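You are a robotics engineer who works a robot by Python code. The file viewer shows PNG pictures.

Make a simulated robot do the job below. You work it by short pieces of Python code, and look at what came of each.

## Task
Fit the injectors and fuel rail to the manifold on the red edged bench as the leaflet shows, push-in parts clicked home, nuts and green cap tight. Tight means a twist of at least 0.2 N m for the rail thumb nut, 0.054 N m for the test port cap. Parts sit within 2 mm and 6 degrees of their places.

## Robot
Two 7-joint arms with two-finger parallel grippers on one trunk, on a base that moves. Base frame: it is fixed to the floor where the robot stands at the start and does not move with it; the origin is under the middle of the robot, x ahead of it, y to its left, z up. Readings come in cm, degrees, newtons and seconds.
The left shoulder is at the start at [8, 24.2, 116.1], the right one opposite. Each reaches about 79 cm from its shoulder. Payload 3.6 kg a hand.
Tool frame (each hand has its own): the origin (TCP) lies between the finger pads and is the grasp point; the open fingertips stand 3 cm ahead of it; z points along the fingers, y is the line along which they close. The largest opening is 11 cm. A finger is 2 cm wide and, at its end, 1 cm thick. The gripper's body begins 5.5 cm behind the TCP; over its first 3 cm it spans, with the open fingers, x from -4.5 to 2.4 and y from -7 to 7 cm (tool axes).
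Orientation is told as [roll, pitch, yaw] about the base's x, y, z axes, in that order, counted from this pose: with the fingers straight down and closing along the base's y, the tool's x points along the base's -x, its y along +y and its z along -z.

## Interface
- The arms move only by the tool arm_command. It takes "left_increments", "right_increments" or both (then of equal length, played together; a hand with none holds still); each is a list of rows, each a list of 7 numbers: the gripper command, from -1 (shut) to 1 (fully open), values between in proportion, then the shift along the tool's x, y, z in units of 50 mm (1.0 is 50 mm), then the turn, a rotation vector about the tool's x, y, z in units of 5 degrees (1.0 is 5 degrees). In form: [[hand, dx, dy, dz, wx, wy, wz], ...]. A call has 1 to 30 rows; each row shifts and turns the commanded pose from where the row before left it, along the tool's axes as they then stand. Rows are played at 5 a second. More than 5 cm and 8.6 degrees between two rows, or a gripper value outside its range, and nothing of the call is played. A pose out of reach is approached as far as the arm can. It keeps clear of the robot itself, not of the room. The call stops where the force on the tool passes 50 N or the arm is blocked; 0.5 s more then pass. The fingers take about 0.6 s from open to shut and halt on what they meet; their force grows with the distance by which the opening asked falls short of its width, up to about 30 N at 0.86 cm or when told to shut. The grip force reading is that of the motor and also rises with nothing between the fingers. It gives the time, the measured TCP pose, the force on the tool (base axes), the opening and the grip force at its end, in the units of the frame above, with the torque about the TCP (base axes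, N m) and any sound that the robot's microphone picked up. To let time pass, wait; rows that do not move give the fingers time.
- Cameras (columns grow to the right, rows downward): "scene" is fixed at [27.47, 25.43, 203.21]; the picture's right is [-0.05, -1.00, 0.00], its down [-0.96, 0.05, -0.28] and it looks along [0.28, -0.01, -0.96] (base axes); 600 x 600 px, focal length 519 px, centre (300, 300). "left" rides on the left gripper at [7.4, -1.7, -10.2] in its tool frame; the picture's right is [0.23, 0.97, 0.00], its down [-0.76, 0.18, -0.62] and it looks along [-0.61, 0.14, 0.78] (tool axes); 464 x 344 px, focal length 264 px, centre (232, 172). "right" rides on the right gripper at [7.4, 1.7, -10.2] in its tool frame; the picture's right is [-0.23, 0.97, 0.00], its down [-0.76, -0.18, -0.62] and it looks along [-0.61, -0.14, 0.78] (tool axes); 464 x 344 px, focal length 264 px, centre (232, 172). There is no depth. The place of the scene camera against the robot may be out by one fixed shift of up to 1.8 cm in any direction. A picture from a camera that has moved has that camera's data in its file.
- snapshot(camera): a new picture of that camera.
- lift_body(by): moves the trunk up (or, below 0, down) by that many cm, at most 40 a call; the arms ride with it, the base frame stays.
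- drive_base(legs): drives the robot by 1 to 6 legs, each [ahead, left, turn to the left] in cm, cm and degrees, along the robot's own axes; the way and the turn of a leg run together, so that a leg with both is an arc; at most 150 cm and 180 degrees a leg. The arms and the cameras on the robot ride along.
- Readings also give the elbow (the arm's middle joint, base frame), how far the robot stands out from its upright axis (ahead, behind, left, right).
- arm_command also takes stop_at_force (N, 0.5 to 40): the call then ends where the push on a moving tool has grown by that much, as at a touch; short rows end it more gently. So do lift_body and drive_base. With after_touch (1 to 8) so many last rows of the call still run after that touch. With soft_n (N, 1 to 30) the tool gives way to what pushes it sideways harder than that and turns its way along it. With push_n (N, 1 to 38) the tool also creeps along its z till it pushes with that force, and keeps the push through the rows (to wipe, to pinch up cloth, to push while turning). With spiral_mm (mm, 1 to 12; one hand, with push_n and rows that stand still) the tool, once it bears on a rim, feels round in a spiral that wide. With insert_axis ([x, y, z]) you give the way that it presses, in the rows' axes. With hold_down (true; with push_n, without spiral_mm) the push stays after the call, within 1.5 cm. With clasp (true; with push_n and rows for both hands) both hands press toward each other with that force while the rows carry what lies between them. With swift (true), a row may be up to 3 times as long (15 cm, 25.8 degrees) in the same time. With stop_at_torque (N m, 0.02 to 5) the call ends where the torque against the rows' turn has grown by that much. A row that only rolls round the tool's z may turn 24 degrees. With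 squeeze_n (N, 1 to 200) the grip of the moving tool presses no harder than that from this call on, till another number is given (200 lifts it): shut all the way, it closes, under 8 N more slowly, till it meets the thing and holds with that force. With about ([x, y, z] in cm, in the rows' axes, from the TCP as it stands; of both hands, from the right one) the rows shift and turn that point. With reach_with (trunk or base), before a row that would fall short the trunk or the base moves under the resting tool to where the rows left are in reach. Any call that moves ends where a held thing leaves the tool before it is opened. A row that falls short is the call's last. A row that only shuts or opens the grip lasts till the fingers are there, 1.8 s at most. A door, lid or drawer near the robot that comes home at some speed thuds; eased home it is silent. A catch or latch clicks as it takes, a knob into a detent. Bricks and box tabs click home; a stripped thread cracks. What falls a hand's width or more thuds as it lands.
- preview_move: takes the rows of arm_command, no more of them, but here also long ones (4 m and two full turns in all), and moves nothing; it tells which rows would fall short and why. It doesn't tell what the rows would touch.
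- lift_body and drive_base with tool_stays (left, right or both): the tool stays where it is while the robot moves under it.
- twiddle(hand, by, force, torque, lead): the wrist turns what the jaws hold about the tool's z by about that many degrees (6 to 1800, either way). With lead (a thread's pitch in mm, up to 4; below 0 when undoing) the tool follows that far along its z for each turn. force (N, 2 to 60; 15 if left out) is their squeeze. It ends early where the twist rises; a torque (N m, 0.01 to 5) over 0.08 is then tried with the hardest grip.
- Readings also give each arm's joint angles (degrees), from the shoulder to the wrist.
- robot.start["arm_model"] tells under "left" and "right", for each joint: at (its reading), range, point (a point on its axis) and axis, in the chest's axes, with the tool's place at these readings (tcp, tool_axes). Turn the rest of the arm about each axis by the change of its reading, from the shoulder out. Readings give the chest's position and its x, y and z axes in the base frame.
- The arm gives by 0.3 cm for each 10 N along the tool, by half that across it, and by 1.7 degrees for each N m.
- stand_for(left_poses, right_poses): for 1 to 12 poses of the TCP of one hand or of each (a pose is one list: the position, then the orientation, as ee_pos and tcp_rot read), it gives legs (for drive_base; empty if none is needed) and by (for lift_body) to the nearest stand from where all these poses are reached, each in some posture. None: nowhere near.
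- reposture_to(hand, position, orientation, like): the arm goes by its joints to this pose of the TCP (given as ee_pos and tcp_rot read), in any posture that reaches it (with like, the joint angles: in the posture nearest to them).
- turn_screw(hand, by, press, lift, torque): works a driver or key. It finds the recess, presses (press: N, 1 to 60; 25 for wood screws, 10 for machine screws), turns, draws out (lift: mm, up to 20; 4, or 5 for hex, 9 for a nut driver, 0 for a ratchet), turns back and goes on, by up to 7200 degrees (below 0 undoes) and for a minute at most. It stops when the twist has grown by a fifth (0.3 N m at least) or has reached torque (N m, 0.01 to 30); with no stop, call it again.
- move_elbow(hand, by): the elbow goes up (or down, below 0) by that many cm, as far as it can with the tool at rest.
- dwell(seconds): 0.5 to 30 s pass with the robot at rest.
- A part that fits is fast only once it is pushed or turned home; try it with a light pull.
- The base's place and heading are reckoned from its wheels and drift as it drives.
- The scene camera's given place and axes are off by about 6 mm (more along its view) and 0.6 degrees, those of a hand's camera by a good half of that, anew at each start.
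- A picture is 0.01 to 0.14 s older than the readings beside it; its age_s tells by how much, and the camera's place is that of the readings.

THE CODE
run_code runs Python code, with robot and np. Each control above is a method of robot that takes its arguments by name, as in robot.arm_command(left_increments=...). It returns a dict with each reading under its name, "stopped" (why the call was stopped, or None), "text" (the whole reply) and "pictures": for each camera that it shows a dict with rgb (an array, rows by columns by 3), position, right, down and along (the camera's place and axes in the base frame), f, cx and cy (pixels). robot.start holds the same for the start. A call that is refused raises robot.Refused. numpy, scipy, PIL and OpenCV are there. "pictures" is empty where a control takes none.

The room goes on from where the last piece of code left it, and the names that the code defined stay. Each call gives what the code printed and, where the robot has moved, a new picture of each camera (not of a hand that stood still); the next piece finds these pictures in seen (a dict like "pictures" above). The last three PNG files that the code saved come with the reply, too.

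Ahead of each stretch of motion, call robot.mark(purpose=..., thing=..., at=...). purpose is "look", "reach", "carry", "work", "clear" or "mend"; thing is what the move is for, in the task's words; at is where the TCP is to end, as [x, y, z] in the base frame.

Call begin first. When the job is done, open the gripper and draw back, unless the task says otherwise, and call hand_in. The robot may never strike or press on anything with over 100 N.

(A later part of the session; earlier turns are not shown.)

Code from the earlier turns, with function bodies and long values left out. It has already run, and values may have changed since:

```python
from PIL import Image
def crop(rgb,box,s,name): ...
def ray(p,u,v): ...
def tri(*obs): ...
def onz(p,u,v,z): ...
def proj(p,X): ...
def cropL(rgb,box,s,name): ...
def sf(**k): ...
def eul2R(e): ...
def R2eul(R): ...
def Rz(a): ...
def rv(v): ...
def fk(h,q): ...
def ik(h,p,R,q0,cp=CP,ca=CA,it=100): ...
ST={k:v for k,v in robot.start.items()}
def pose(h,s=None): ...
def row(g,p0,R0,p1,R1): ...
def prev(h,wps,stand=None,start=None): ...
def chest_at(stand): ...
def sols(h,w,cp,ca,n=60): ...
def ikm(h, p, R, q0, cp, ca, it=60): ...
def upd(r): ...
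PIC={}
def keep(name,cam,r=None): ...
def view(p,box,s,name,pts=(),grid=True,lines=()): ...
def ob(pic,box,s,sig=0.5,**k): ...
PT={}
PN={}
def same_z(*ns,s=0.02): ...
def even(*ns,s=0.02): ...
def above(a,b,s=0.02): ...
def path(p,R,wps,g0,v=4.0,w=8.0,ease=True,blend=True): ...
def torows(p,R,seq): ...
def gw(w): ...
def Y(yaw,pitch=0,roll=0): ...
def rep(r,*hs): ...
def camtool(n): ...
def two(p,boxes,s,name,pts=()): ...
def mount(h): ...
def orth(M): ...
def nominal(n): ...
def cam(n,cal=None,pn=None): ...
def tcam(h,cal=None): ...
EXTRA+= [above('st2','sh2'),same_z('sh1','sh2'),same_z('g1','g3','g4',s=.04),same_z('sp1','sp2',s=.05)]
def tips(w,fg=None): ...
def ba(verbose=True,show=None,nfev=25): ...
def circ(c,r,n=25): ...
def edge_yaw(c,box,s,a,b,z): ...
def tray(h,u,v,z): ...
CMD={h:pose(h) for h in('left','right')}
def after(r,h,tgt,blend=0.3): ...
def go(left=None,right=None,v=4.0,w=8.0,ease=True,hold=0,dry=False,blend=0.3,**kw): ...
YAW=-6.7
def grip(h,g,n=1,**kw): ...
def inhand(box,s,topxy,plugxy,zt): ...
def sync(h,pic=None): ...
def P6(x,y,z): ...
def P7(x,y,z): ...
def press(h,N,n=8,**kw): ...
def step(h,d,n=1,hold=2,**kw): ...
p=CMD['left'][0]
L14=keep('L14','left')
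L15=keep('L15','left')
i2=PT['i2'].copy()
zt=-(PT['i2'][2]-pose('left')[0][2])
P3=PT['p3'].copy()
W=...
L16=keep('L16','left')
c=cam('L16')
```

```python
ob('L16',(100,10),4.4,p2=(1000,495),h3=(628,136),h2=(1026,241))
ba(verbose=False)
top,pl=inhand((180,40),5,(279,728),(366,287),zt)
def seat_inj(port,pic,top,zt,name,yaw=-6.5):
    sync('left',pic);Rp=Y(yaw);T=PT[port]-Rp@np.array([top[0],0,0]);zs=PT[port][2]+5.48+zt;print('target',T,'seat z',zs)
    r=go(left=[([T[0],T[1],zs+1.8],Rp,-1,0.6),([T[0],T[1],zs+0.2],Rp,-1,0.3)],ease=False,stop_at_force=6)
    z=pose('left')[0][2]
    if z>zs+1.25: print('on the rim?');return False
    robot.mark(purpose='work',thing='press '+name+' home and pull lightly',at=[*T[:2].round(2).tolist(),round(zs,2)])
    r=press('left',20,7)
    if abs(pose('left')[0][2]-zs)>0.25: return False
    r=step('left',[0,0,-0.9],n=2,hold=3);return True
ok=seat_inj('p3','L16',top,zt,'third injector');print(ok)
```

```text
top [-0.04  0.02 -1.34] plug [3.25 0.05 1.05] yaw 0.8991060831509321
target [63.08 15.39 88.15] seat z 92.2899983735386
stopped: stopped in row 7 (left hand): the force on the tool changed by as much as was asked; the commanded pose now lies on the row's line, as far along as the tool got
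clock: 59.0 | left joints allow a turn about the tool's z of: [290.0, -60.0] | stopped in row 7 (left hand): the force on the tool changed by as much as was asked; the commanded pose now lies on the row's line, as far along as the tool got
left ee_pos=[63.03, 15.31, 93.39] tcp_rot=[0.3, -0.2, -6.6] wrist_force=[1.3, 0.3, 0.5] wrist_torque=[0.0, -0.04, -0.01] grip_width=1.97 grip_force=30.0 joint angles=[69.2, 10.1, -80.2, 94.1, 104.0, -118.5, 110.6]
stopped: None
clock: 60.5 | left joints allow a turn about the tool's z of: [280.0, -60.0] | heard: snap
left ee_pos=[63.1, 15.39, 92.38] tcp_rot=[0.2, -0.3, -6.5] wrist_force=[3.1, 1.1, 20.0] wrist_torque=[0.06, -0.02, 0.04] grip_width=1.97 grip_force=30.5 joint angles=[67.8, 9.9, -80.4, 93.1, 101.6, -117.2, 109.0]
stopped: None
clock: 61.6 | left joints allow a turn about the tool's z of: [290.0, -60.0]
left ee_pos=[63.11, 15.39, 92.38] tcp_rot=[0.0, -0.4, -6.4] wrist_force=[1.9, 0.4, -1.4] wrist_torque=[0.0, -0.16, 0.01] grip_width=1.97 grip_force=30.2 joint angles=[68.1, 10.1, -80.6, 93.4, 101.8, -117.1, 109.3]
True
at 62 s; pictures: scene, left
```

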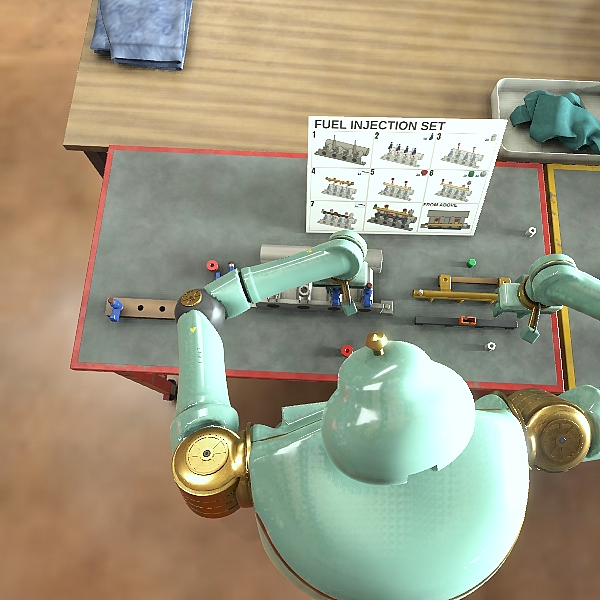

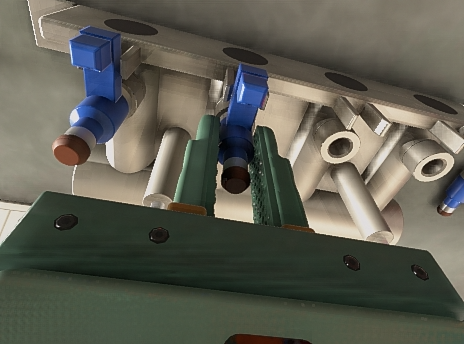

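```python
robot.mark(purpose='clear',thing='third injector',at=[63.1,15.4,98])
r=grip('left',gw(3.6))
sync('left');p=CMD['left'][0];i1=PT['i1'].copy()
robot.mark(purpose='reach',thing='fourth injector',at=[*i1[:2].round(2).tolist(),87.95])
W=[(np.r_[p[:2],97.6],Y(YAW),gw(3.8),2.2),([63.1,19,98.8],Y(YAW),gw(3.8),3),([63.5,40,98.5],Y(YAW),gw(3.8)),([i1[0],i1[1]-1.5,95],Y(-7),gw(3.8)),(np.r_[i1[:2],92.9],Y(-7),gw(3.8),1.5)]
r=go(left=W,blend=1)
L17=keep('L17','left')
c=cam('L17');view(L17,(20,20,320,180),4.3,'b.png',pts=[proj(c,PT[n]) for n in ['i1','g1','k4']]+[proj(c,np.r_[PT[n][:2],83.86]) for n in ['i2','i3']])
```

```text
stopped: None
clock: 62.2 | left joints allow a turn about the tool's z of: [290.0, -60.0]
left ee_pos=[63.02, 15.34, 92.43] tcp_rot=[0.0, -0.4, -6.4] wrist_force=[0.1, 0.1, -0.3] wrist_torque=[0.0, 0.0, -0.02] grip_width=3.58 grip_force=0.2 joint angles=[68.1, 10.1, -80.6, 93.5, 101.9, -117.1, 109.4]
stopped: None
clock: 66.3 | left joints allow a turn about the tool's z of: [200.0, -140.0]
left ee_pos=[64.09, 66.84, 93.19] tcp_rot=[0.1, 0.3, -7.1] wrist_force=[0.5, 0.0, 0.2] wrist_torque=[0.03, -0.03, 0.0] grip_width=3.78 grip_force=0.2 joint angles=[52.1, 68.4, -53.2, 82.7, 107.2, -101.1, 31.0]
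at 66 s; pictures: scene, left, b.png
```

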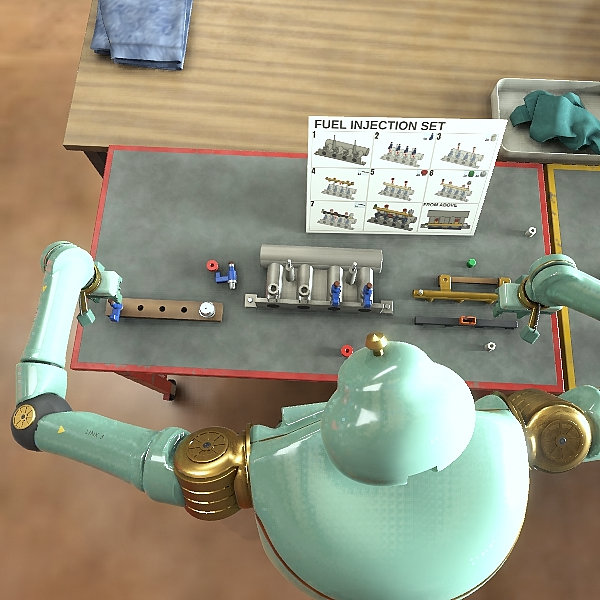

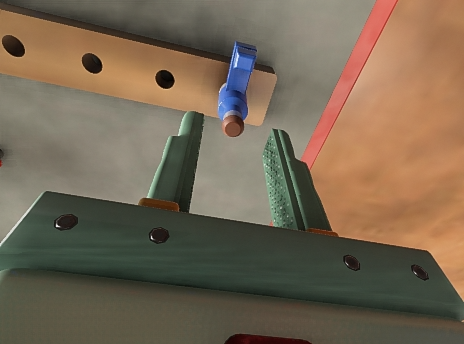

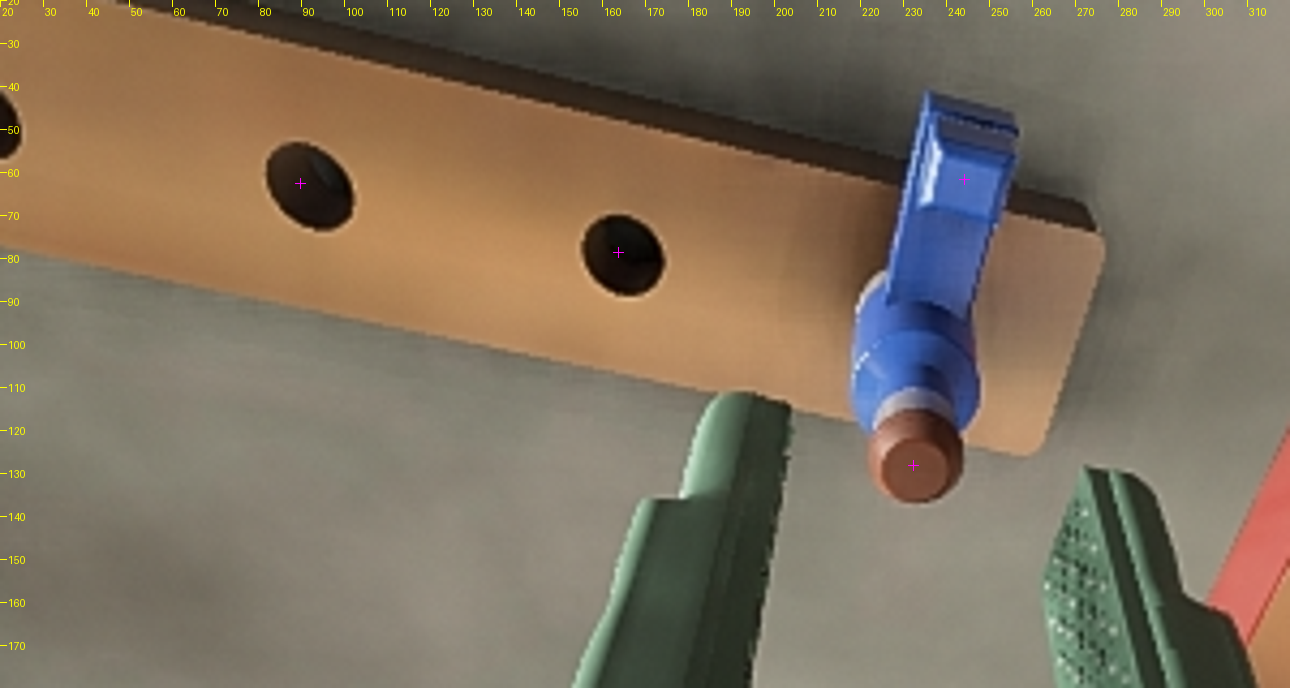

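```python
ob('L17',(20,20),4.3,i1=(916,468),g1=(963,185),k3=(310,186),k2=(623,255))
EXTRA.append(above('k3','i3',.04));EXTRA.append(same_z('k3','k4'))
ba(verbose=False);print(PN['L17'],PT['i1'],PT['k3'])
sync('left','L17');i1=PT['i1'].copy()
r=go(left=[(np.r_[i1[:2],91.5],Y(-6.8),gw(3.7)),(np.r_[i1[:2],88.0],Y(-6.8),gw(3.4))],v=1.5,blend=0.5)
r=grip('left',-1);zt=-(PT['i1'][2]-pose('left')[0][2])
P2=PT['p2'].copy()
robot.mark(purpose='carry',thing='fourth injector',at=[*P2[:2].round(2).tolist(),92.3])
W=[(np.r_[i1[:2],91.5],Y(-6.8),-1,1.6),([63.9,63,96],Y(YAW),-1,2.5),([63.5,45,97],Y(YAW),-1),([P2[0],P2[1]+1.5,96.5],Y(YAW),-1),([P2[0],P2[1],95],Y(YAW),-1,1.5)]
r=go(left=W,v=3,blend=1)
L18=keep('L18','left');c=cam('L18')
view(L18,(60,10,360,200),4.4,'a.png',pts=[proj(c,PT[n]) for n in ['p2','p1','h3','h2','h1']])
view(L18,(180,40,300,220),5,'b.png')
```

```text
[-0.02 -0.01  0.01 -0.02  0.01 -0.01] [64.12 66.72 89.3 ] [62.93 56.37 83.76]
stopped: None
clock: 67.9 | left joints allow a turn about the tool's z of: [200.0, -140.0]
left ee_pos=[64.07, 66.74, 87.99] tcp_rot=[0.0, 0.0, -6.6] wrist_force=[0.5, 0.0, 0.8] wrist_torque=[-0.03, 0.02, -0.03] grip_width=3.36 grip_force=0.0 joint angles=[47.5, 64.9, -53.6, 77.9, 101.2, -92.8, 26.3]
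stopped: None
clock: 68.5 | left joints allow a turn about the tool's z of: [200.0, -140.0]
left ee_pos=[64.06, 66.75, 87.99] tcp_rot=[0.0, -0.1, -6.6] wrist_force=[1.2, 0.2, 0.8] wrist_torque=[0.05, -0.05, -0.04] grip_width=1.97 grip_force=29.8 joint angles=[47.4, 65.0, -53.6, 78.1, 101.1, -92.6, 26.3]
stopped: None
clock: 73.0 | left joints allow a turn about the tool's z of: [290.0, -70.0]
left ee_pos=[63.75, 22.12, 94.79] tcp_rot=[0.0, 0.0, -6.6] wrist_force=[-0.4, 0.1, -0.4] wrist_torque=[0.01, -0.02, 0.02] grip_width=1.97 grip_force=30.2 joint angles=[69.5, 21.6, -77.4, 101.8, 107.2, -119.6, 106.9]
at 73 s; pictures: scene, left, a.png, b.png
```

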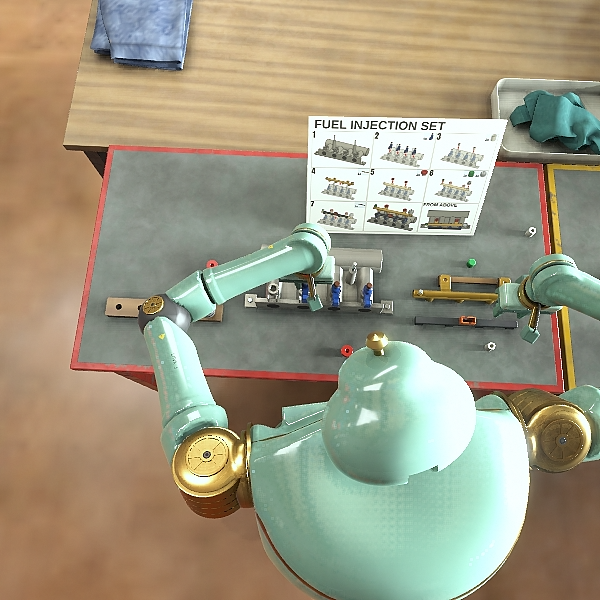

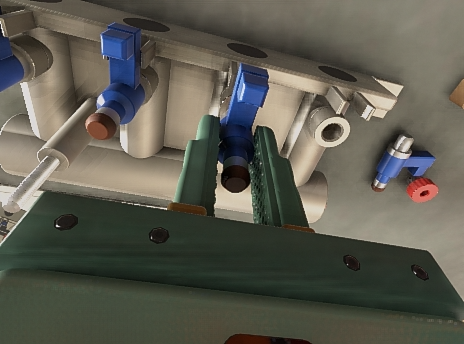

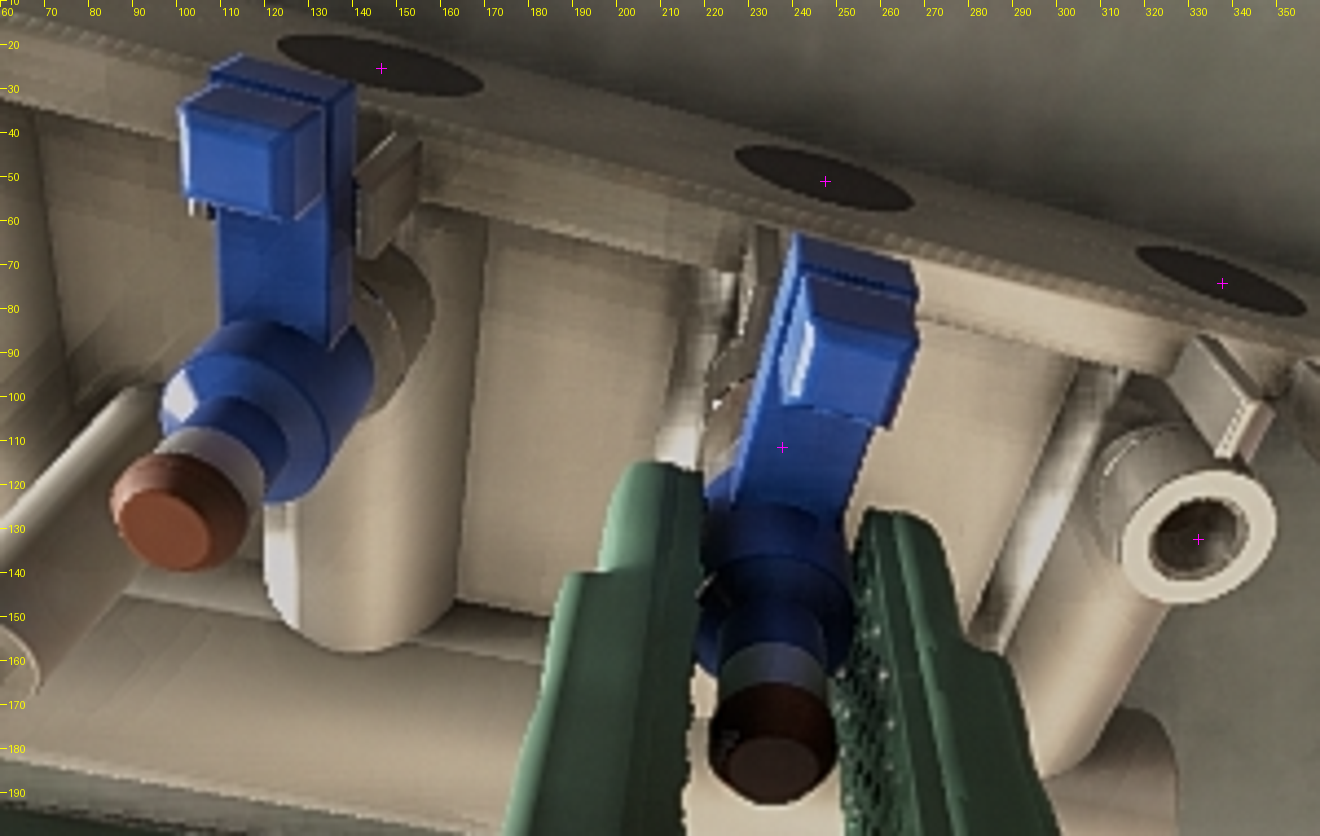

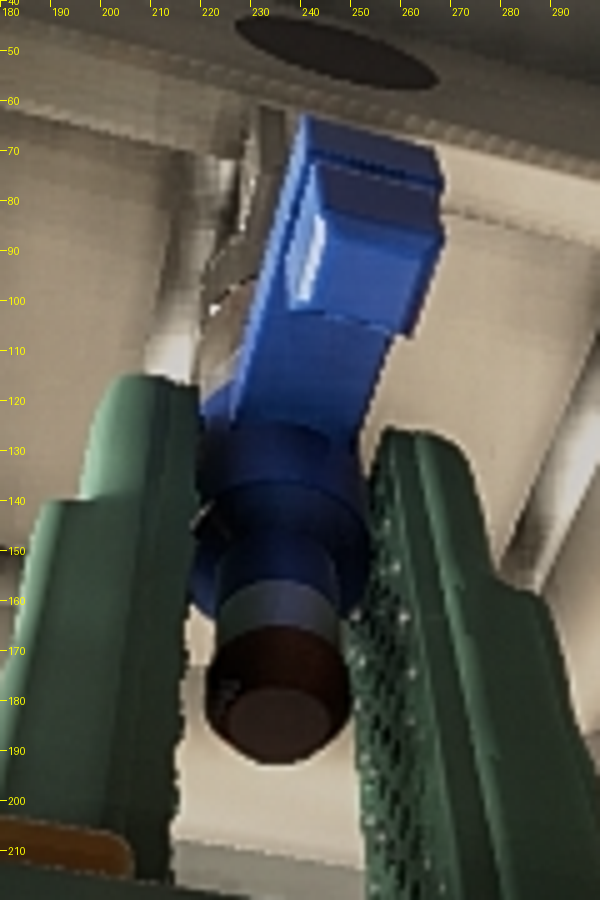

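```python
ob('L18',(60,10),4.4,p1=(1199,538),h3=(380,65),h2=(824,178),h1=(1222,281),t3=(163,531),u3=(228,167))
ba(verbose=False)
top,pl=inhand((180,40),5,(279,724),(369,285),zt)
def seat_inj(port,pic,top,zt,name,yaw=-6.5):
    sync('left',pic);Rp=Y(yaw);T=PT[port]-Rp@np.array([top[0],0,0]);zs=PT[port][2]+5.48+zt;print('target',T,'seat z',zs)
    r=go(left=[([T[0],T[1],zs+1.85],Rp,-1,0.4),([T[0],T[1],zs+0.2],Rp,-1,0.3)],ease=False,stop_at_force=6)
    z=pose('left')[0][2]
    if z>zs+1.3: print('on the rim?');return False
    robot.mark(purpose='work',thing='press '+name+' home and pull lightly',at=[*T[:2].round(2).tolist(),round(zs,2)])
    r=press('left',20,7)
    if abs(pose('left')[0][2]-zs)>0.25: return False
    r=step('left',[0,0,-0.92],n=2,hold=3);return True
ok=seat_inj('p2','L18',top,zt,'fourth injector',-6.3);print(ok)
view(L18,(350,110,464,220),9,'a.png')
```

```text
top [-0.01  0.01 -1.31] plug [3.28 0.08 1.08] yaw 1.3275761092725693
target [63.94 22.52 88.16] seat z 92.3228059741456
stopped: stopped in row 7 (left hand): the force on the tool changed by as much as was asked; the commanded pose now lies on the row's line, as far along as the tool got
clock: 74.9 | left joints allow a turn about the tool's z of: [290.0, -70.0] | stopped in row 7 (left hand): the force on the tool changed by as much as was asked; the commanded pose now lies on the row's line, as far along as the tool got
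left ee_pos=[64.04, 22.65, 93.6] tcp_rot=[-0.4, -0.1, -6.7] wrist_force=[-0.5, -2.1, 0.5] wrist_torque=[-0.1, -0.02, 0.0] grip_width=1.97 grip_force=29.9 joint angles=[67.6, 22.1, -77.0, 100.8, 104.5, -117.9, 104.2]
stopped: None
clock: 76.4 | left joints allow a turn about the tool's z of: [280.0, -70.0] | heard: snap
left ee_pos=[64.02, 22.57, 92.42] tcp_rot=[-0.1, -0.1, -6.5] wrist_force=[-1.3, -5.1, 19.5] wrist_torque=[-0.06, 0.17, 0.11] grip_width=1.97 grip_force=29.6 joint angles=[66.3, 21.7, -77.2, 99.6, 102.4, -116.8, 103.0]
stopped: None
clock: 77.5 | left joints allow a turn about the tool's z of: [290.0, -70.0] | heard: pop
left ee_pos=[64.04, 22.59, 92.41] tcp_rot=[0.0, 0.1, -6.3] wrist_force=[-1.9, -4.8, -0.7] wrist_torque=[-0.16, 0.04, 0.14] grip_width=1.97 grip_force=29.9 joint angles=[66.6, 21.7, -77.6, 99.8, 102.8, -116.8, 103.6]
True
at 78 s; pictures: scene, left, a.png
```

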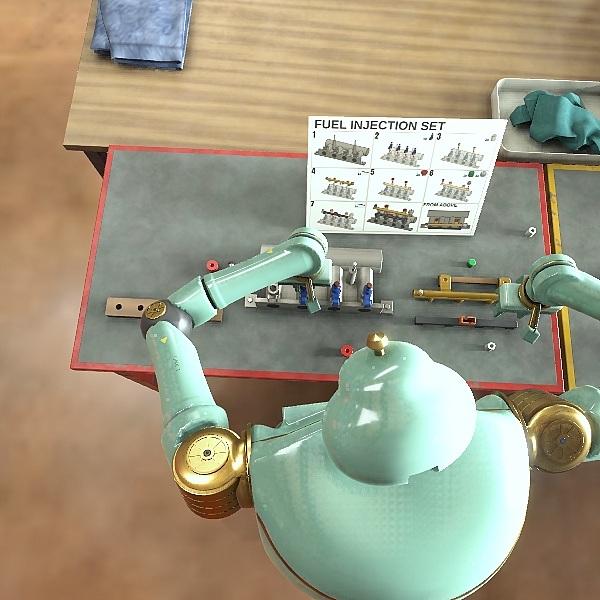

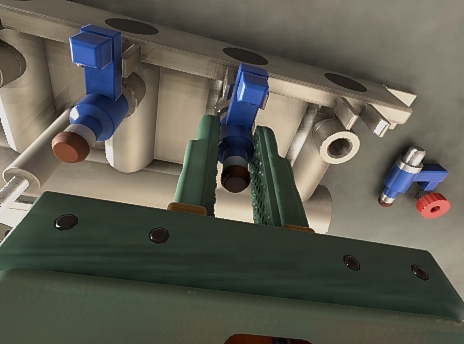

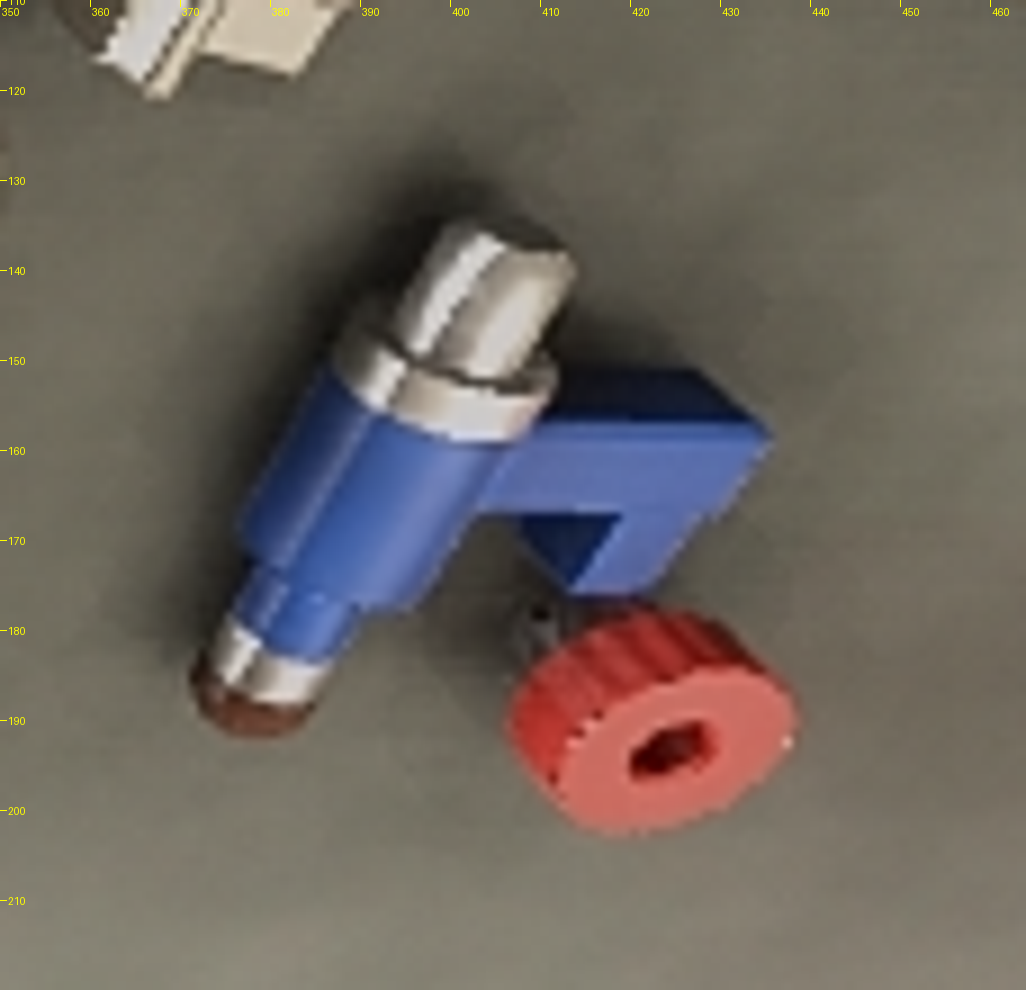

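```python
robot.mark(purpose='mend',thing='fourth injector came free: lift clear and press again',at=[63.95,22.53,92.4])
sync('left')
r=go(left=[([64.02,22.52,94.6],Y(-6.4),-1)],v=0.6,hold=2,blend=1,stop_at_force=7)
L19=keep('L19','left');c=cam('L19')
view(L19,(60,10,360,200),4.4,'a.png',pts=[proj(c,PT[n]) for n in ['p2','p1','h3','h2','h1']])
```

```text
stopped: None
clock: 79.1 | left joints allow a turn about the tool's z of: [290.0, -70.0]
left ee_pos=[64.12, 22.68, 94.66] tcp_rot=[0.4, 0.1, -6.5] wrist_force=[-0.3, 0.0, 0.3] wrist_torque=[0.03, 0.02, 0.03] grip_width=1.97 grip_force=30.2 joint angles=[70.1, 22.2, -78.1, 101.5, 107.1, -118.7, 106.1]
at 79 s; pictures: scene, left, a.png
```

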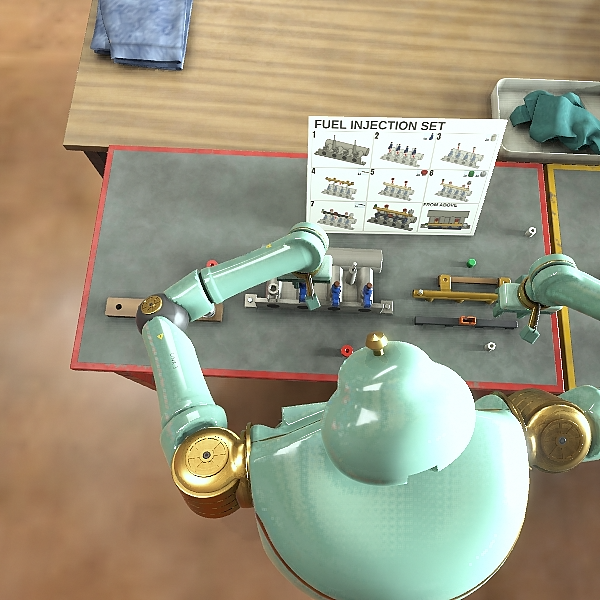

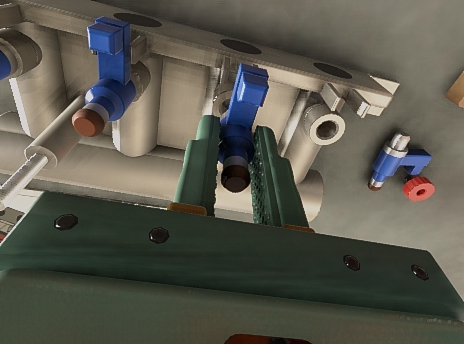

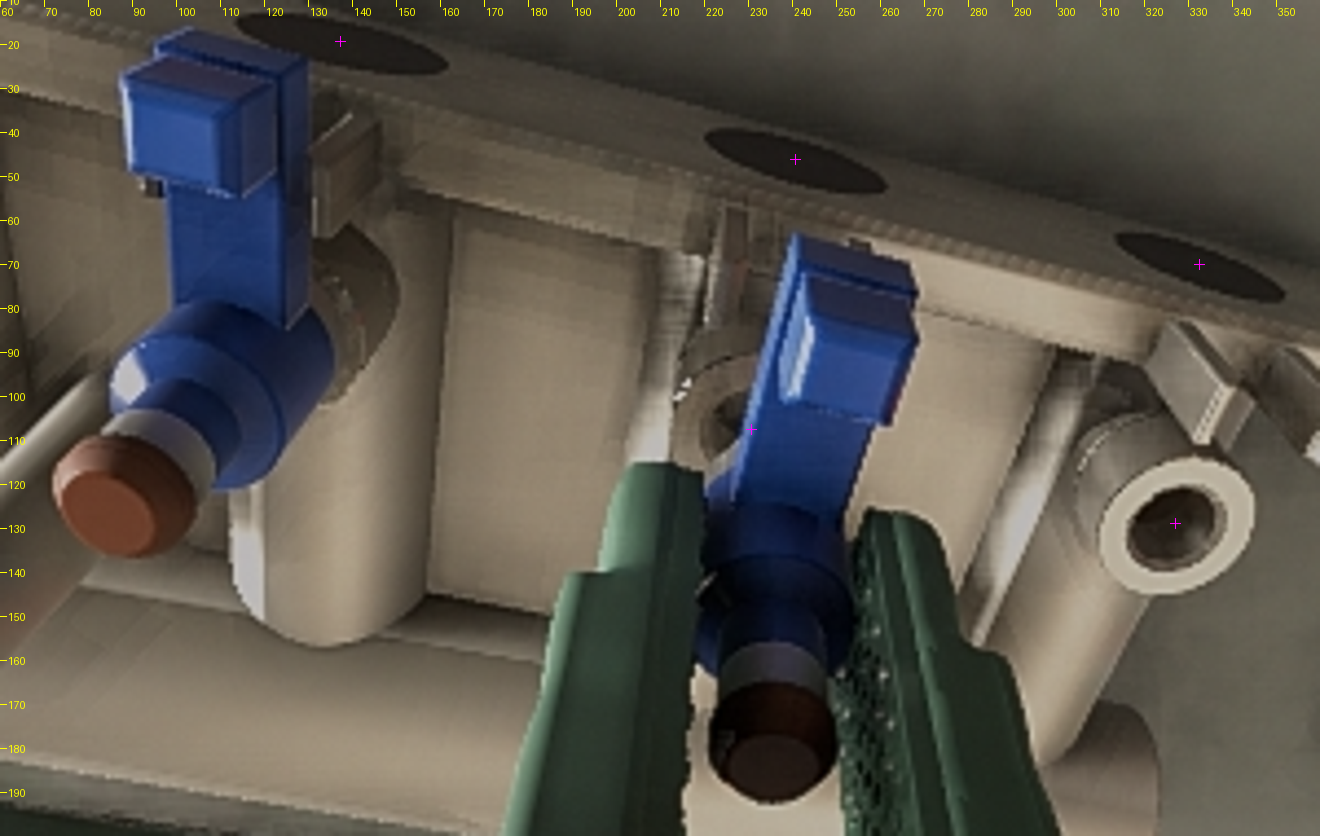

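```python
sync('left','L19');Rp=Y(-6.4);T=np.array([63.99,22.54]);zs=92.4
r=go(left=[([T[0],T[1],zs+1.75],Rp,-1,0.3),([T[0],T[1],zs+0.2],Rp,-1,0.3)],ease=False,stop_at_force=6)
if pose('left')[0][2]<zs+1.3:
    r=press('left',22,8)
    r=step('left',[0,0,-1.05],n=3,hold=3)
```

```text
stopped: None
clock: 81.7 | left joints allow a turn about the tool's z of: [290.0, -70.0]
left ee_pos=[63.97, 22.44, 92.73] tcp_rot=[0.0, -0.3, -6.4] wrist_force=[0.7, 1.6, -1.3] wrist_torque=[0.12, -0.07, -0.01] grip_width=1.97 grip_force=30.3 joint angles=[67.3, 21.8, -78.2, 100.3, 103.0, -116.5, 103.9]
stopped: None
clock: 83.6 | left joints allow a turn about the tool's z of: [280.0, -70.0] | heard: snap
left ee_pos=[64.04, 22.42, 92.35] tcp_rot=[0.0, -0.4, -6.4] wrist_force=[2.0, 5.1, 19.5] wrist_torque=[0.2, 0.04, -0.02] grip_width=1.97 grip_force=30.0 joint angles=[67.1, 21.7, -78.3, 99.9, 102.4, -116.1, 103.4]
stopped: None
clock: 84.9 | left joints allow a turn about the tool's z of: [290.0, -70.0]
left ee_pos=[64.04, 22.42, 92.35] tcp_rot=[0.0, -0.3, -6.4] wrist_force=[1.8, 1.6, -3.6] wrist_torque=[0.09, -0.1, 0.04] grip_width=1.97 grip_force=30.5 joint angles=[67.3, 21.8, -78.5, 100.2, 102.5, -115.9, 103.7]
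at 85 s; pictures: scene, left
```

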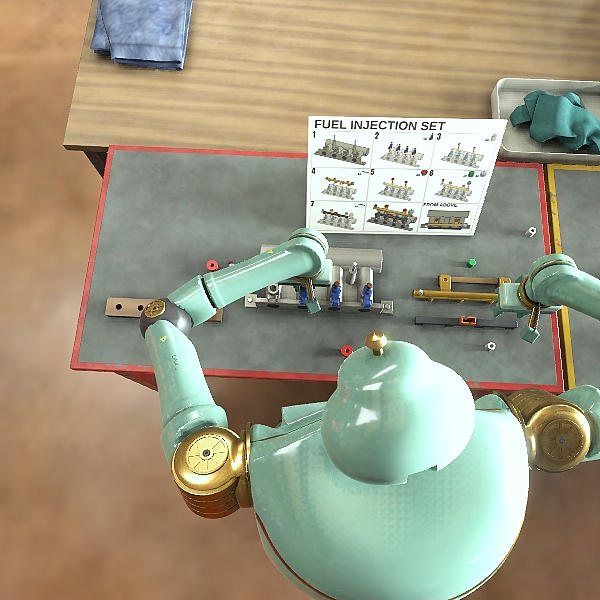

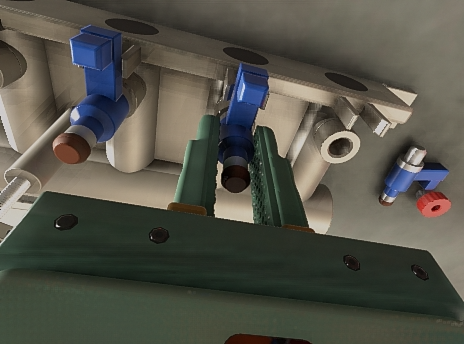

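```python
def inj_lines(o,A):
    # A columns: arm direction, side, axis ; o = centre of the collar's underside
    L=[];a=np.linspace(0,2*np.pi,21)
    for s,r_ in [(-1.5,.5),(0,1.05),(0.45,1.05),(3.1,1.03),(5.48,.5),(5.2,.7)]:
        L.append(np.c_[r_*np.cos(a),r_*np.sin(a),s+0*a])
    for y in(-.7,.7): L.append(np.array([[.8,y,.55],[3.92,y,.55],[3.92,y,1.7],[.8,y,1.7]]))
    for y in(-.6,.6): L.append(np.array([[2.75,y,1.7],[2.75,y,3.05],[3.85,y,3.05],[3.85,y,1.7]]))
    return [o+l@A.T for l in L]
def lying(x,y,z,yaw,dip=5):
    ax=Rz(yaw)@[1,0,0];arm=Rz(yaw)@[0,np.cos(np.radians(dip)),-np.sin(np.radians(dip))]
    return np.array([x,y,z]),np.array([arm,np.cross(ax,arm),ax]).T
LO,LA=lying(68.4,39.72,83.15,3.7)
def multi(items,name):
    ims=[]
    for n,b,s,pts,ls in items:
        c=cam(n);view(PIC[n],b,s,'t.tmp.png',[proj(c,x) for x in pts],lines=[proj(c,l) for l in ls]);ims.append(Image.open('t.tmp.png').copy())
    o=Image.new('RGB',(sum(i.width for i in ims),max(i.height for i in ims)));x=0
    for i in ims:o.paste(i,(x,0));x+=i.width
    import os;os.remove('t.tmp.png');o.save(name)
ls=inj_lines(LO,LA)
multi([('L6',(250,105,320,190),7,[],ls),('L7',(255,85,360,160),7,[],ls)],'a.png')
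multi([('L18',(360,120,445,210),8,[],ls),('L19',(360,120,445,210),8,[],ls)],'b.png')
CP=np.array(ST['chest position']);CA=np.array(ST['chest axes']).T
def Rpick(al,yaw=3.7):
    a=np.radians(al);d=np.array([-np.sin(a),0,-np.cos(a)]);x=np.array([np.cos(a),0,-np.sin(a)])
    return Rz(yaw)@np.array([x,np.cross(d,x),d]).T
for al in (25,30,35):
    R=Rpick(al);tip=np.array([69.5,41.2,82.35+np.sin(np.radians(al))]);tcp=tip-3*R[:,2]
    q,e,m=ikm('left',tcp,R,[50,30,-50,60,100,-120,-110],CP,CA);print(al,tcp,q.round(),round(e,2),round(m),(CA@fk('left',q)[3][3]+CP).round())
    for ph in (-45,-70,-90):
        R2_=Rz(ph)@rv([0,-np.pi/2,0])@Rpick(al,0);tcp2=np.array([62.9,56.4,85])-3*R2_[:,2]
        q2,e,m=ikm('left',tcp2,R2_,q,CP,CA);print('   ',ph,q2.round(),round(e,2),round(m),(CA@fk('left',q2)[3][3]+CP).round())
```

```text
25 [70.77 41.28 85.49] [  65.   22.  -68.   49.  117. -126. -111.] 0.0 38 [ 52.  49. 110.]
    -45 [  34.    4.   75.   77.  125. -164. -172.] 12.88 0 [41. 44. 97.]
    -70 [  37.   25.   48.   41.  144. -164. -172.] 16.76 0 [ 41.  55. 102.]
    -90 [  50.   34.   55.   15.  164. -164. -153.] 31.05 0 [ 43.  59. 108.]
30 [71.   41.3  85.45] [  68.   16.  -69.   35.  121. -130. -115.] 0.0 33 [ 53.  46. 111.]
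    -45 [  34.    2.   73.   82.  120. -164. -172.] 12.59 0 [41. 43. 97.]
    -70 [  34.   23.   46.   52.  142. -164. -172.] 15.02 0 [ 40.  53. 100.]
    -90 [  55.   30.   52.   15.  107. -164. -172.] 23.18 0 [ 46.  57. 109.]
35 [71.22 41.31 85.38] [  70.    5.  -56.   11.  107. -133. -126.] 0.37 9 [ 55.  40. 112.]
    -45 [  36.    0.   72.   86.  112. -164. -172.] 12.65 0 [42. 42. 98.]
    -70 [  32.   20.   45.   60.  139. -164. -172.] 13.91 0 [ 40.  52. 100.]
    -90 [  55.   29.   47.   18.  111. -164. -172.] 22.89 0 [ 46.  57. 109.]
at 85 s; pictures: a.png, b.png
```

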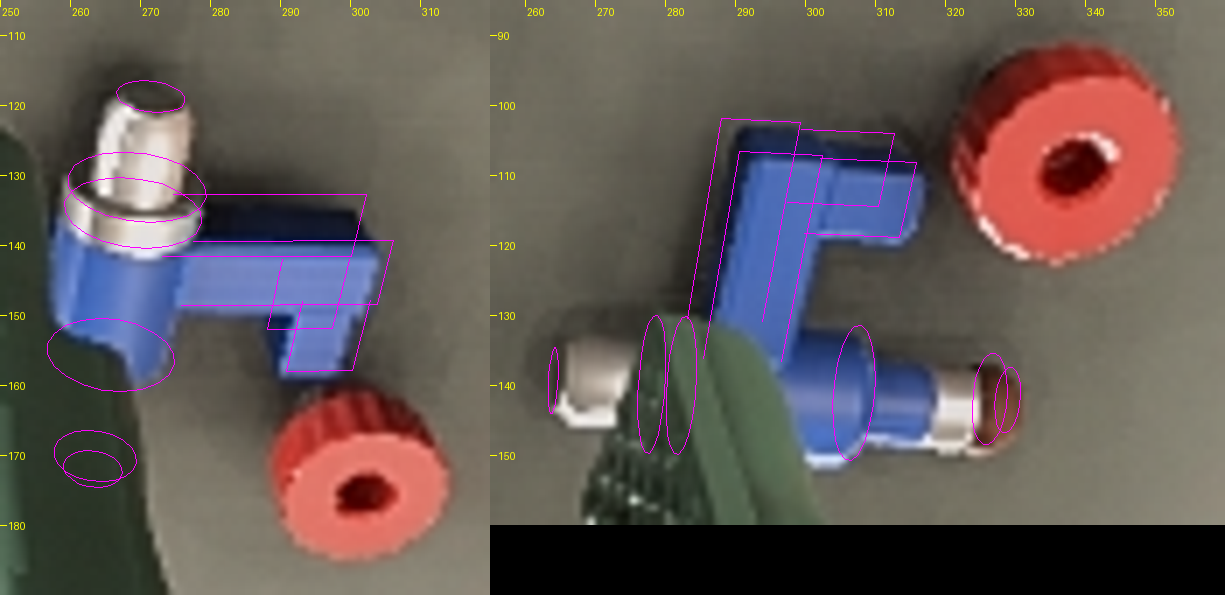

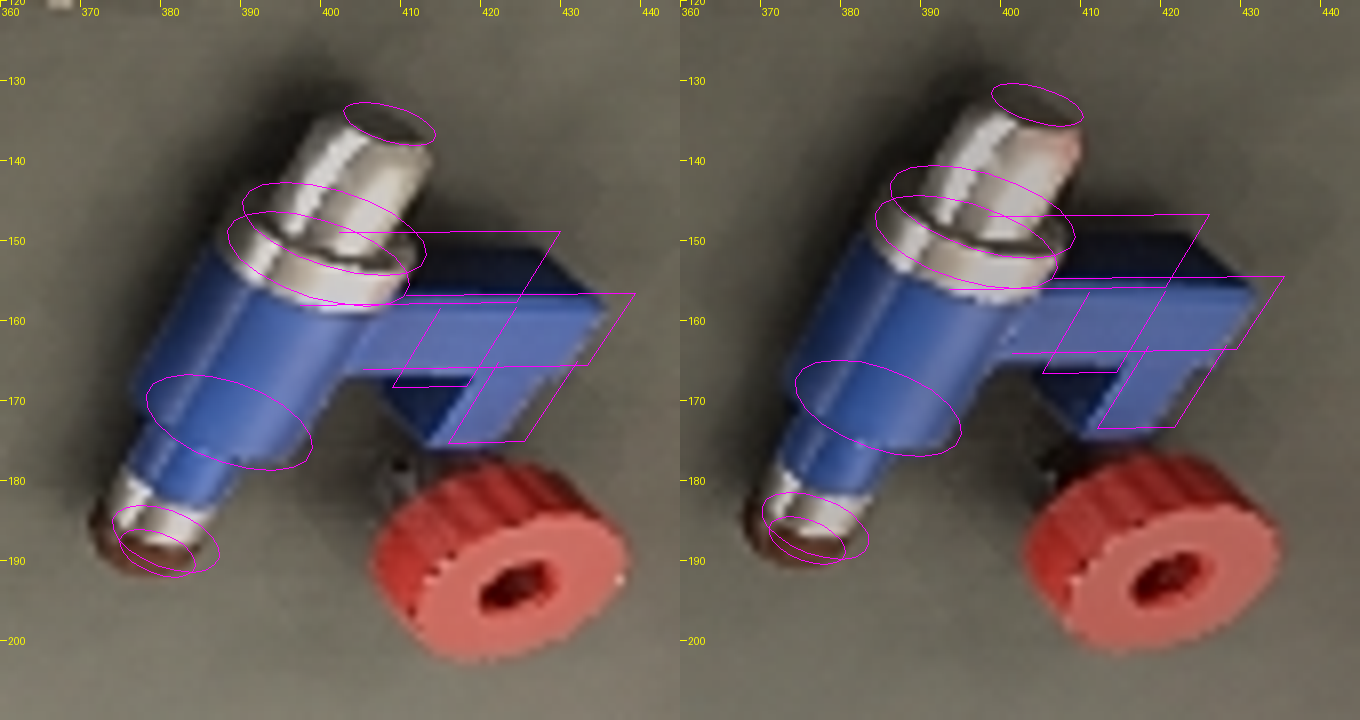

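```python
LO,LA=lying(68.52,39.62,83.12,3.7)
AL=30
RP=Rpick(AL);ax=LA[:,2];side=Rz(3.7)@[0,1,0]
# lowest finger corner at s=1.85 along the axis, 0.25 above the bench
tipc=LO+ax*(1.85-np.cos(np.radians(AL)))+side*1.4;tipc[2]=82.1+0.25+np.sin(np.radians(AL))
TP=tipc-3*RP[:,2];print('pick',TP,R2eul(RP))
o_t=RP.T@(LO-TP);A_t=RP.T@LA;print('in tool',o_t,A_t.T)
def place_pose(hole,ph,s0,th=90):
    R=Rz(ph)@rv([0,-np.radians(th),0])@Rpick(AL,0)
    return np.array([hole[0],hole[1],83.8+s0])-R@o_t,R
holes={'k1':PT['i1'],'k2':PT['i2'],'k3':PT['i3']}
q_now=np.array(ST['left_joint angles'])
def track(h,q,p,R,W):
    mm=99;qs=[]
    for p1,R1,g in path(p,R,W,1,3,7):
        q,e,m=ikm(h,p1,R1,q,CP,CA,10);qs.append(q)
        if e>0.2: return None,-e,qs
        mm=min(mm,m)
    return q,mm,qs
Wp=[([64.3,22.5,98],Y(YAW),1),([67,34,99],Y(-90),1),(TP-8*RP[:,2],RP,1),(TP,RP,1)]
qp,m,qs=track('left',q_now,*pose('left'),Wp);print('pick',qp,m)
if qp is None: qp=ikm('left',TP,RP,[68,16,-69,35,121,-130,-115],CP,CA)[0]
for hn in ('k2','k3','k1'):
  for ph in (0,25,50,75):
    p2,R2_=place_pose(holes[hn],ph,2.5);pm,Rm=place_pose((holes[hn]+np.array([68,42,0]))/2,ph/2,8,45)
    q,m,qs=track('left',qp,TP,RP,[(TP+[-.5,0,5],RP,1),(pm,Rm,1),(p2,R2_,1)])
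    print(hn,ph,None if q is None else q.round(),round(m,1),'max step',np.abs(np.diff(qs,axis=0)).max().round(),'' if q is None else (CA@fk('left',q)[3][3]+CP).round())
```

```text
pick [70.91 41.18 85.45] [   0.   -30.  -176.3]
in tool [-0.99  1.4   3.26] [[ 0.04 -1.    0.08]
 [-0.5  -0.09 -0.86]
 [ 0.87  0.   -0.5 ]]
pick [  67.99   16.71  -71.2    36.27  122.13 -129.3  -114.78] 12.701724959578073
k2 0 [  8.  86. -52. 108. -44. -30. -40.] 27.7 max step 33.0 [ 26.  70. 120.]
k2 25 [ 22.  79. -65. 117.  -3. -67. -47.] 22.9 max step 15.0 [ 28.  69. 116.]
k2 50 [  36.   67.  -74.  116.   26. -105.  -30.] 23.1 max step 11.0 [ 33.  67. 112.]
k2 75 [  50.   55.  -82.  106.   62. -139.    1.] 25.2 max step 11.0 [ 39.  63. 110.]
k3 0 [  8.  83. -53. 116. -30. -39. -52.] 22.5 max step 25.0 [ 26.  69. 118.]
k3 25 [ 24.  74. -68. 122.   1. -79. -47.] 18.3 max step 14.0 [ 29.  68. 114.]
k3 50 [  38.   60.  -77.  119.   31. -119.  -23.] 19.9 max step 12.0 [ 35.  65. 109.]
k3 75 [  62.   48.  -98.  108.   82. -152.   23.] 11.8 max step 13.0 [ 44.  61. 111.]
k1 0 [  5.  86. -48.  98. -64. -23. -20.] 28.4 max step 49.0 [ 26.  70. 120.]
k1 25 [ 21.  82. -63. 110.  -8. -55. -47.] 28.2 max step 17.0 [ 27.  69. 118.]
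k1 50 [ 34.  72. -71. 111.  21. -92. -36.] 27.4 max step 11.0 [ 31.  68. 114.]
k1 75 [  47.   60.  -77.  102.   52. -124.  -12.] 28.2 max step 11.0 [ 37.  65. 111.]
at 85 s; pictures: none, as the robot has not moved
```

```python
robot.mark(purpose='clear',thing='fourth injector',at=[64,22.4,98])
r=grip('left',gw(3.6))
sync('left');p=CMD['left'][0]
robot.mark(purpose='mend',thing='fallen injector: slanted grasp',at=TP.round(2).tolist())
Rm=Rz(-130-3.7)@Rpick(12,3.7+180)
W=[(np.r_[p[:2],97.8],Y(YAW),gw(3.8),2.2),([64,26,99.5],Y(-25),gw(3.8),3),([66,35,99.5],Y(-85),gw(5)),([71.5,40.5,96],Y(-140,-14),gw(6.2)),(TP-6*RP[:,2],RP,gw(6.2))]
for w_ in W: print(R2eul(w_[1]))
go(left=W,w=8.3,dry=True)
r=go(left=W,w=8.3,blend=1)
L20=keep('L20','left');c=cam('L20')
view(L20,(100,20,380,200),4.6,'a.png',pts=[proj(c,PT['nutB2'])],lines=[proj(c,l) for l in inj_lines(LO,LA)])
```

```text
stopped: None
clock: 86.3 | left joints allow a turn about the tool's z of: [290.0, -70.0]
left ee_pos=[63.97, 22.51, 92.51] tcp_rot=[0.0, -0.3, -6.4] wrist_force=[0.0, 0.6, 0.2] wrist_torque=[-0.01, -0.06, 0.0] grip_width=3.58 grip_force=0.1 joint angles=[67.3, 21.9, -78.5, 100.3, 102.6, -116.0, 103.7]
[ 0.   0.  -6.7]
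[  0.   0. -25.]
[  0.   0. -85.]
[  -0.  -14. -140.]
[   0.   -30.  -176.3]
25 every row is in reach
stopped: None
clock: 92.0 | left joints allow a turn about the tool's z of: [60.0, -290.0]
left ee_pos=[73.93, 41.27, 90.52] tcp_rot=[0.2, -30.3, -176.5] wrist_force=[0.2, -0.8, -0.5] wrist_torque=[-0.03, 0.01, -0.02] grip_width=6.18 grip_force=0.1 joint angles=[72.4, 8.2, -50.2, 21.8, 110.2, -143.2, -114.0]
at 92 s; pictures: scene, left, a.png
```

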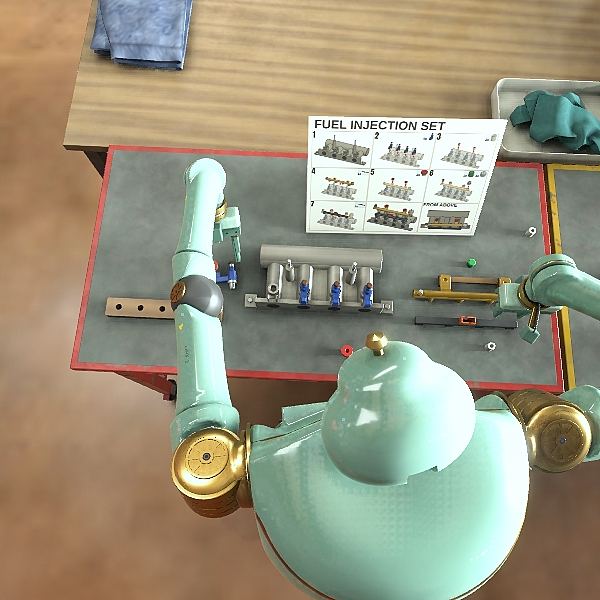

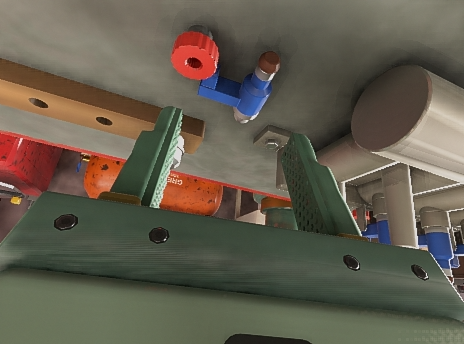

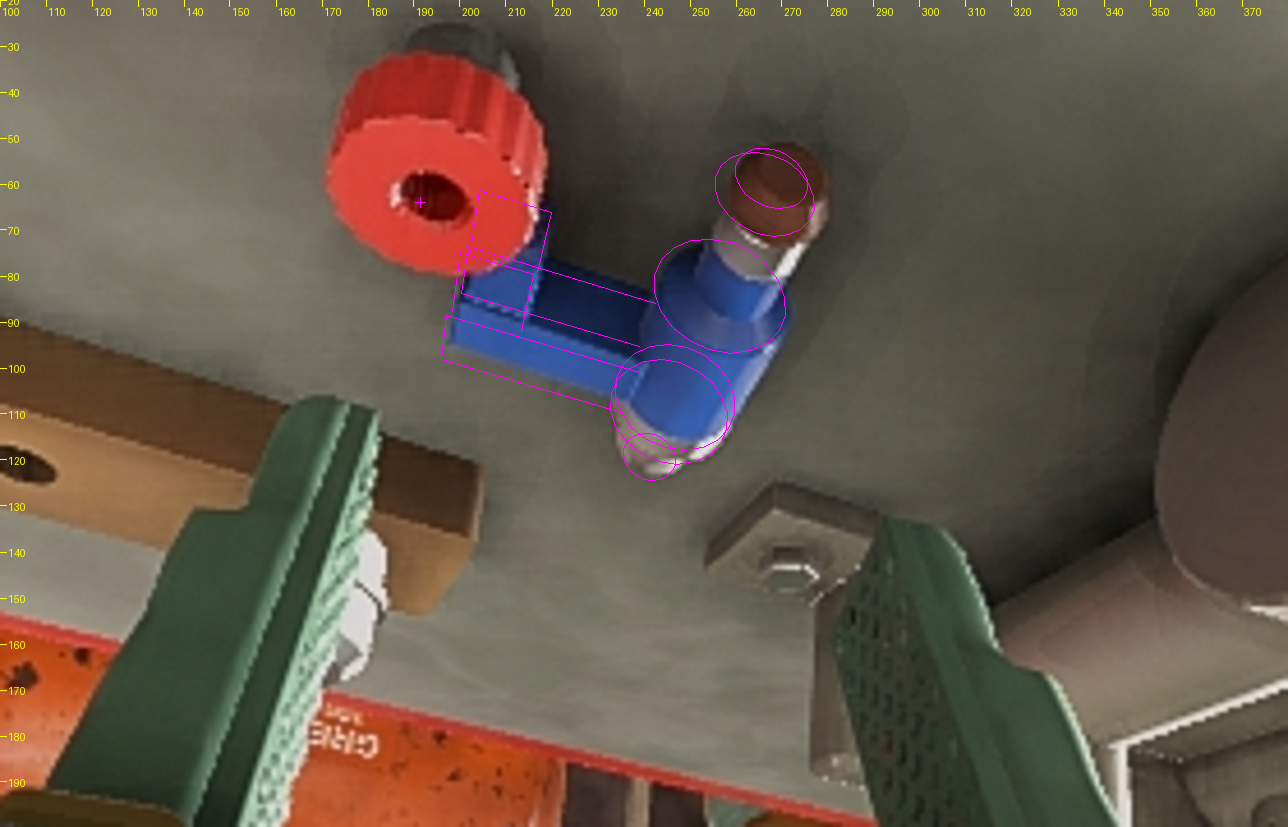

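```python
ob('L20',(100,20),4.6,nutB2=(432,196),boltL=(789,580))
ba(verbose=False);print(PN['L20'],PT['nutB2'])
sync('left','L20')
LO,LA=lying(68.55,39.57,83.1,3.2);RP=Rpick(AL,3.2);TP=TP+[0,-0.08,0.03]
r=go(left=[(TP-3*RP[:,2],RP,gw(6.1),1.2),(TP,RP,gw(6.0),0.8)],stop_at_force=5,blend=0.5)
L21=keep('L21','left');c=cam('L21')
view(L21,(130,20,350,200),5,'a.png',pts=[proj(c,PT['nutB2'])],lines=[proj(c,l) for l in inj_lines(LO,LA)])
if not r['stopped']:
    r=grip('left',-1)
    L22=keep('L22','left');c=cam('L22')
    view(L22,(130,20,350,200),5,'b.png',lines=[proj(c,l) for l in inj_lines(LO,LA)])
```

```text
[-0.01  0.04  0.    0.02 -0.   -0.01] [73.07 44.29 84.13]
stopped: None
clock: 94.7 | left joints allow a turn about the tool's z of: [60.0, -290.0]
left ee_pos=[70.89, 41.15, 85.63] tcp_rot=[0.1, -29.9, -176.8] wrist_force=[0.8, 0.5, 0.0] wrist_torque=[-0.03, -0.02, 0.0] grip_width=6.08 grip_force=0.1 joint angles=[62.0, 14.1, -49.7, 37.4, 109.6, -140.9, -109.6]
stopped: None
clock: 95.7 | left joints allow a turn about the tool's z of: [60.0, -290.0]
left ee_pos=[70.89, 41.15, 85.61] tcp_rot=[0.1, -29.9, -176.8] wrist_force=[-1.5, -0.9, 2.3] wrist_torque=[0.02, 0.0, -0.02] grip_width=4.91 grip_force=29.7 joint angles=[62.2, 13.8, -49.7, 36.8, 109.4, -140.8, -110.0]
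at 96 s; pictures: scene, left, a.png, b.png
```

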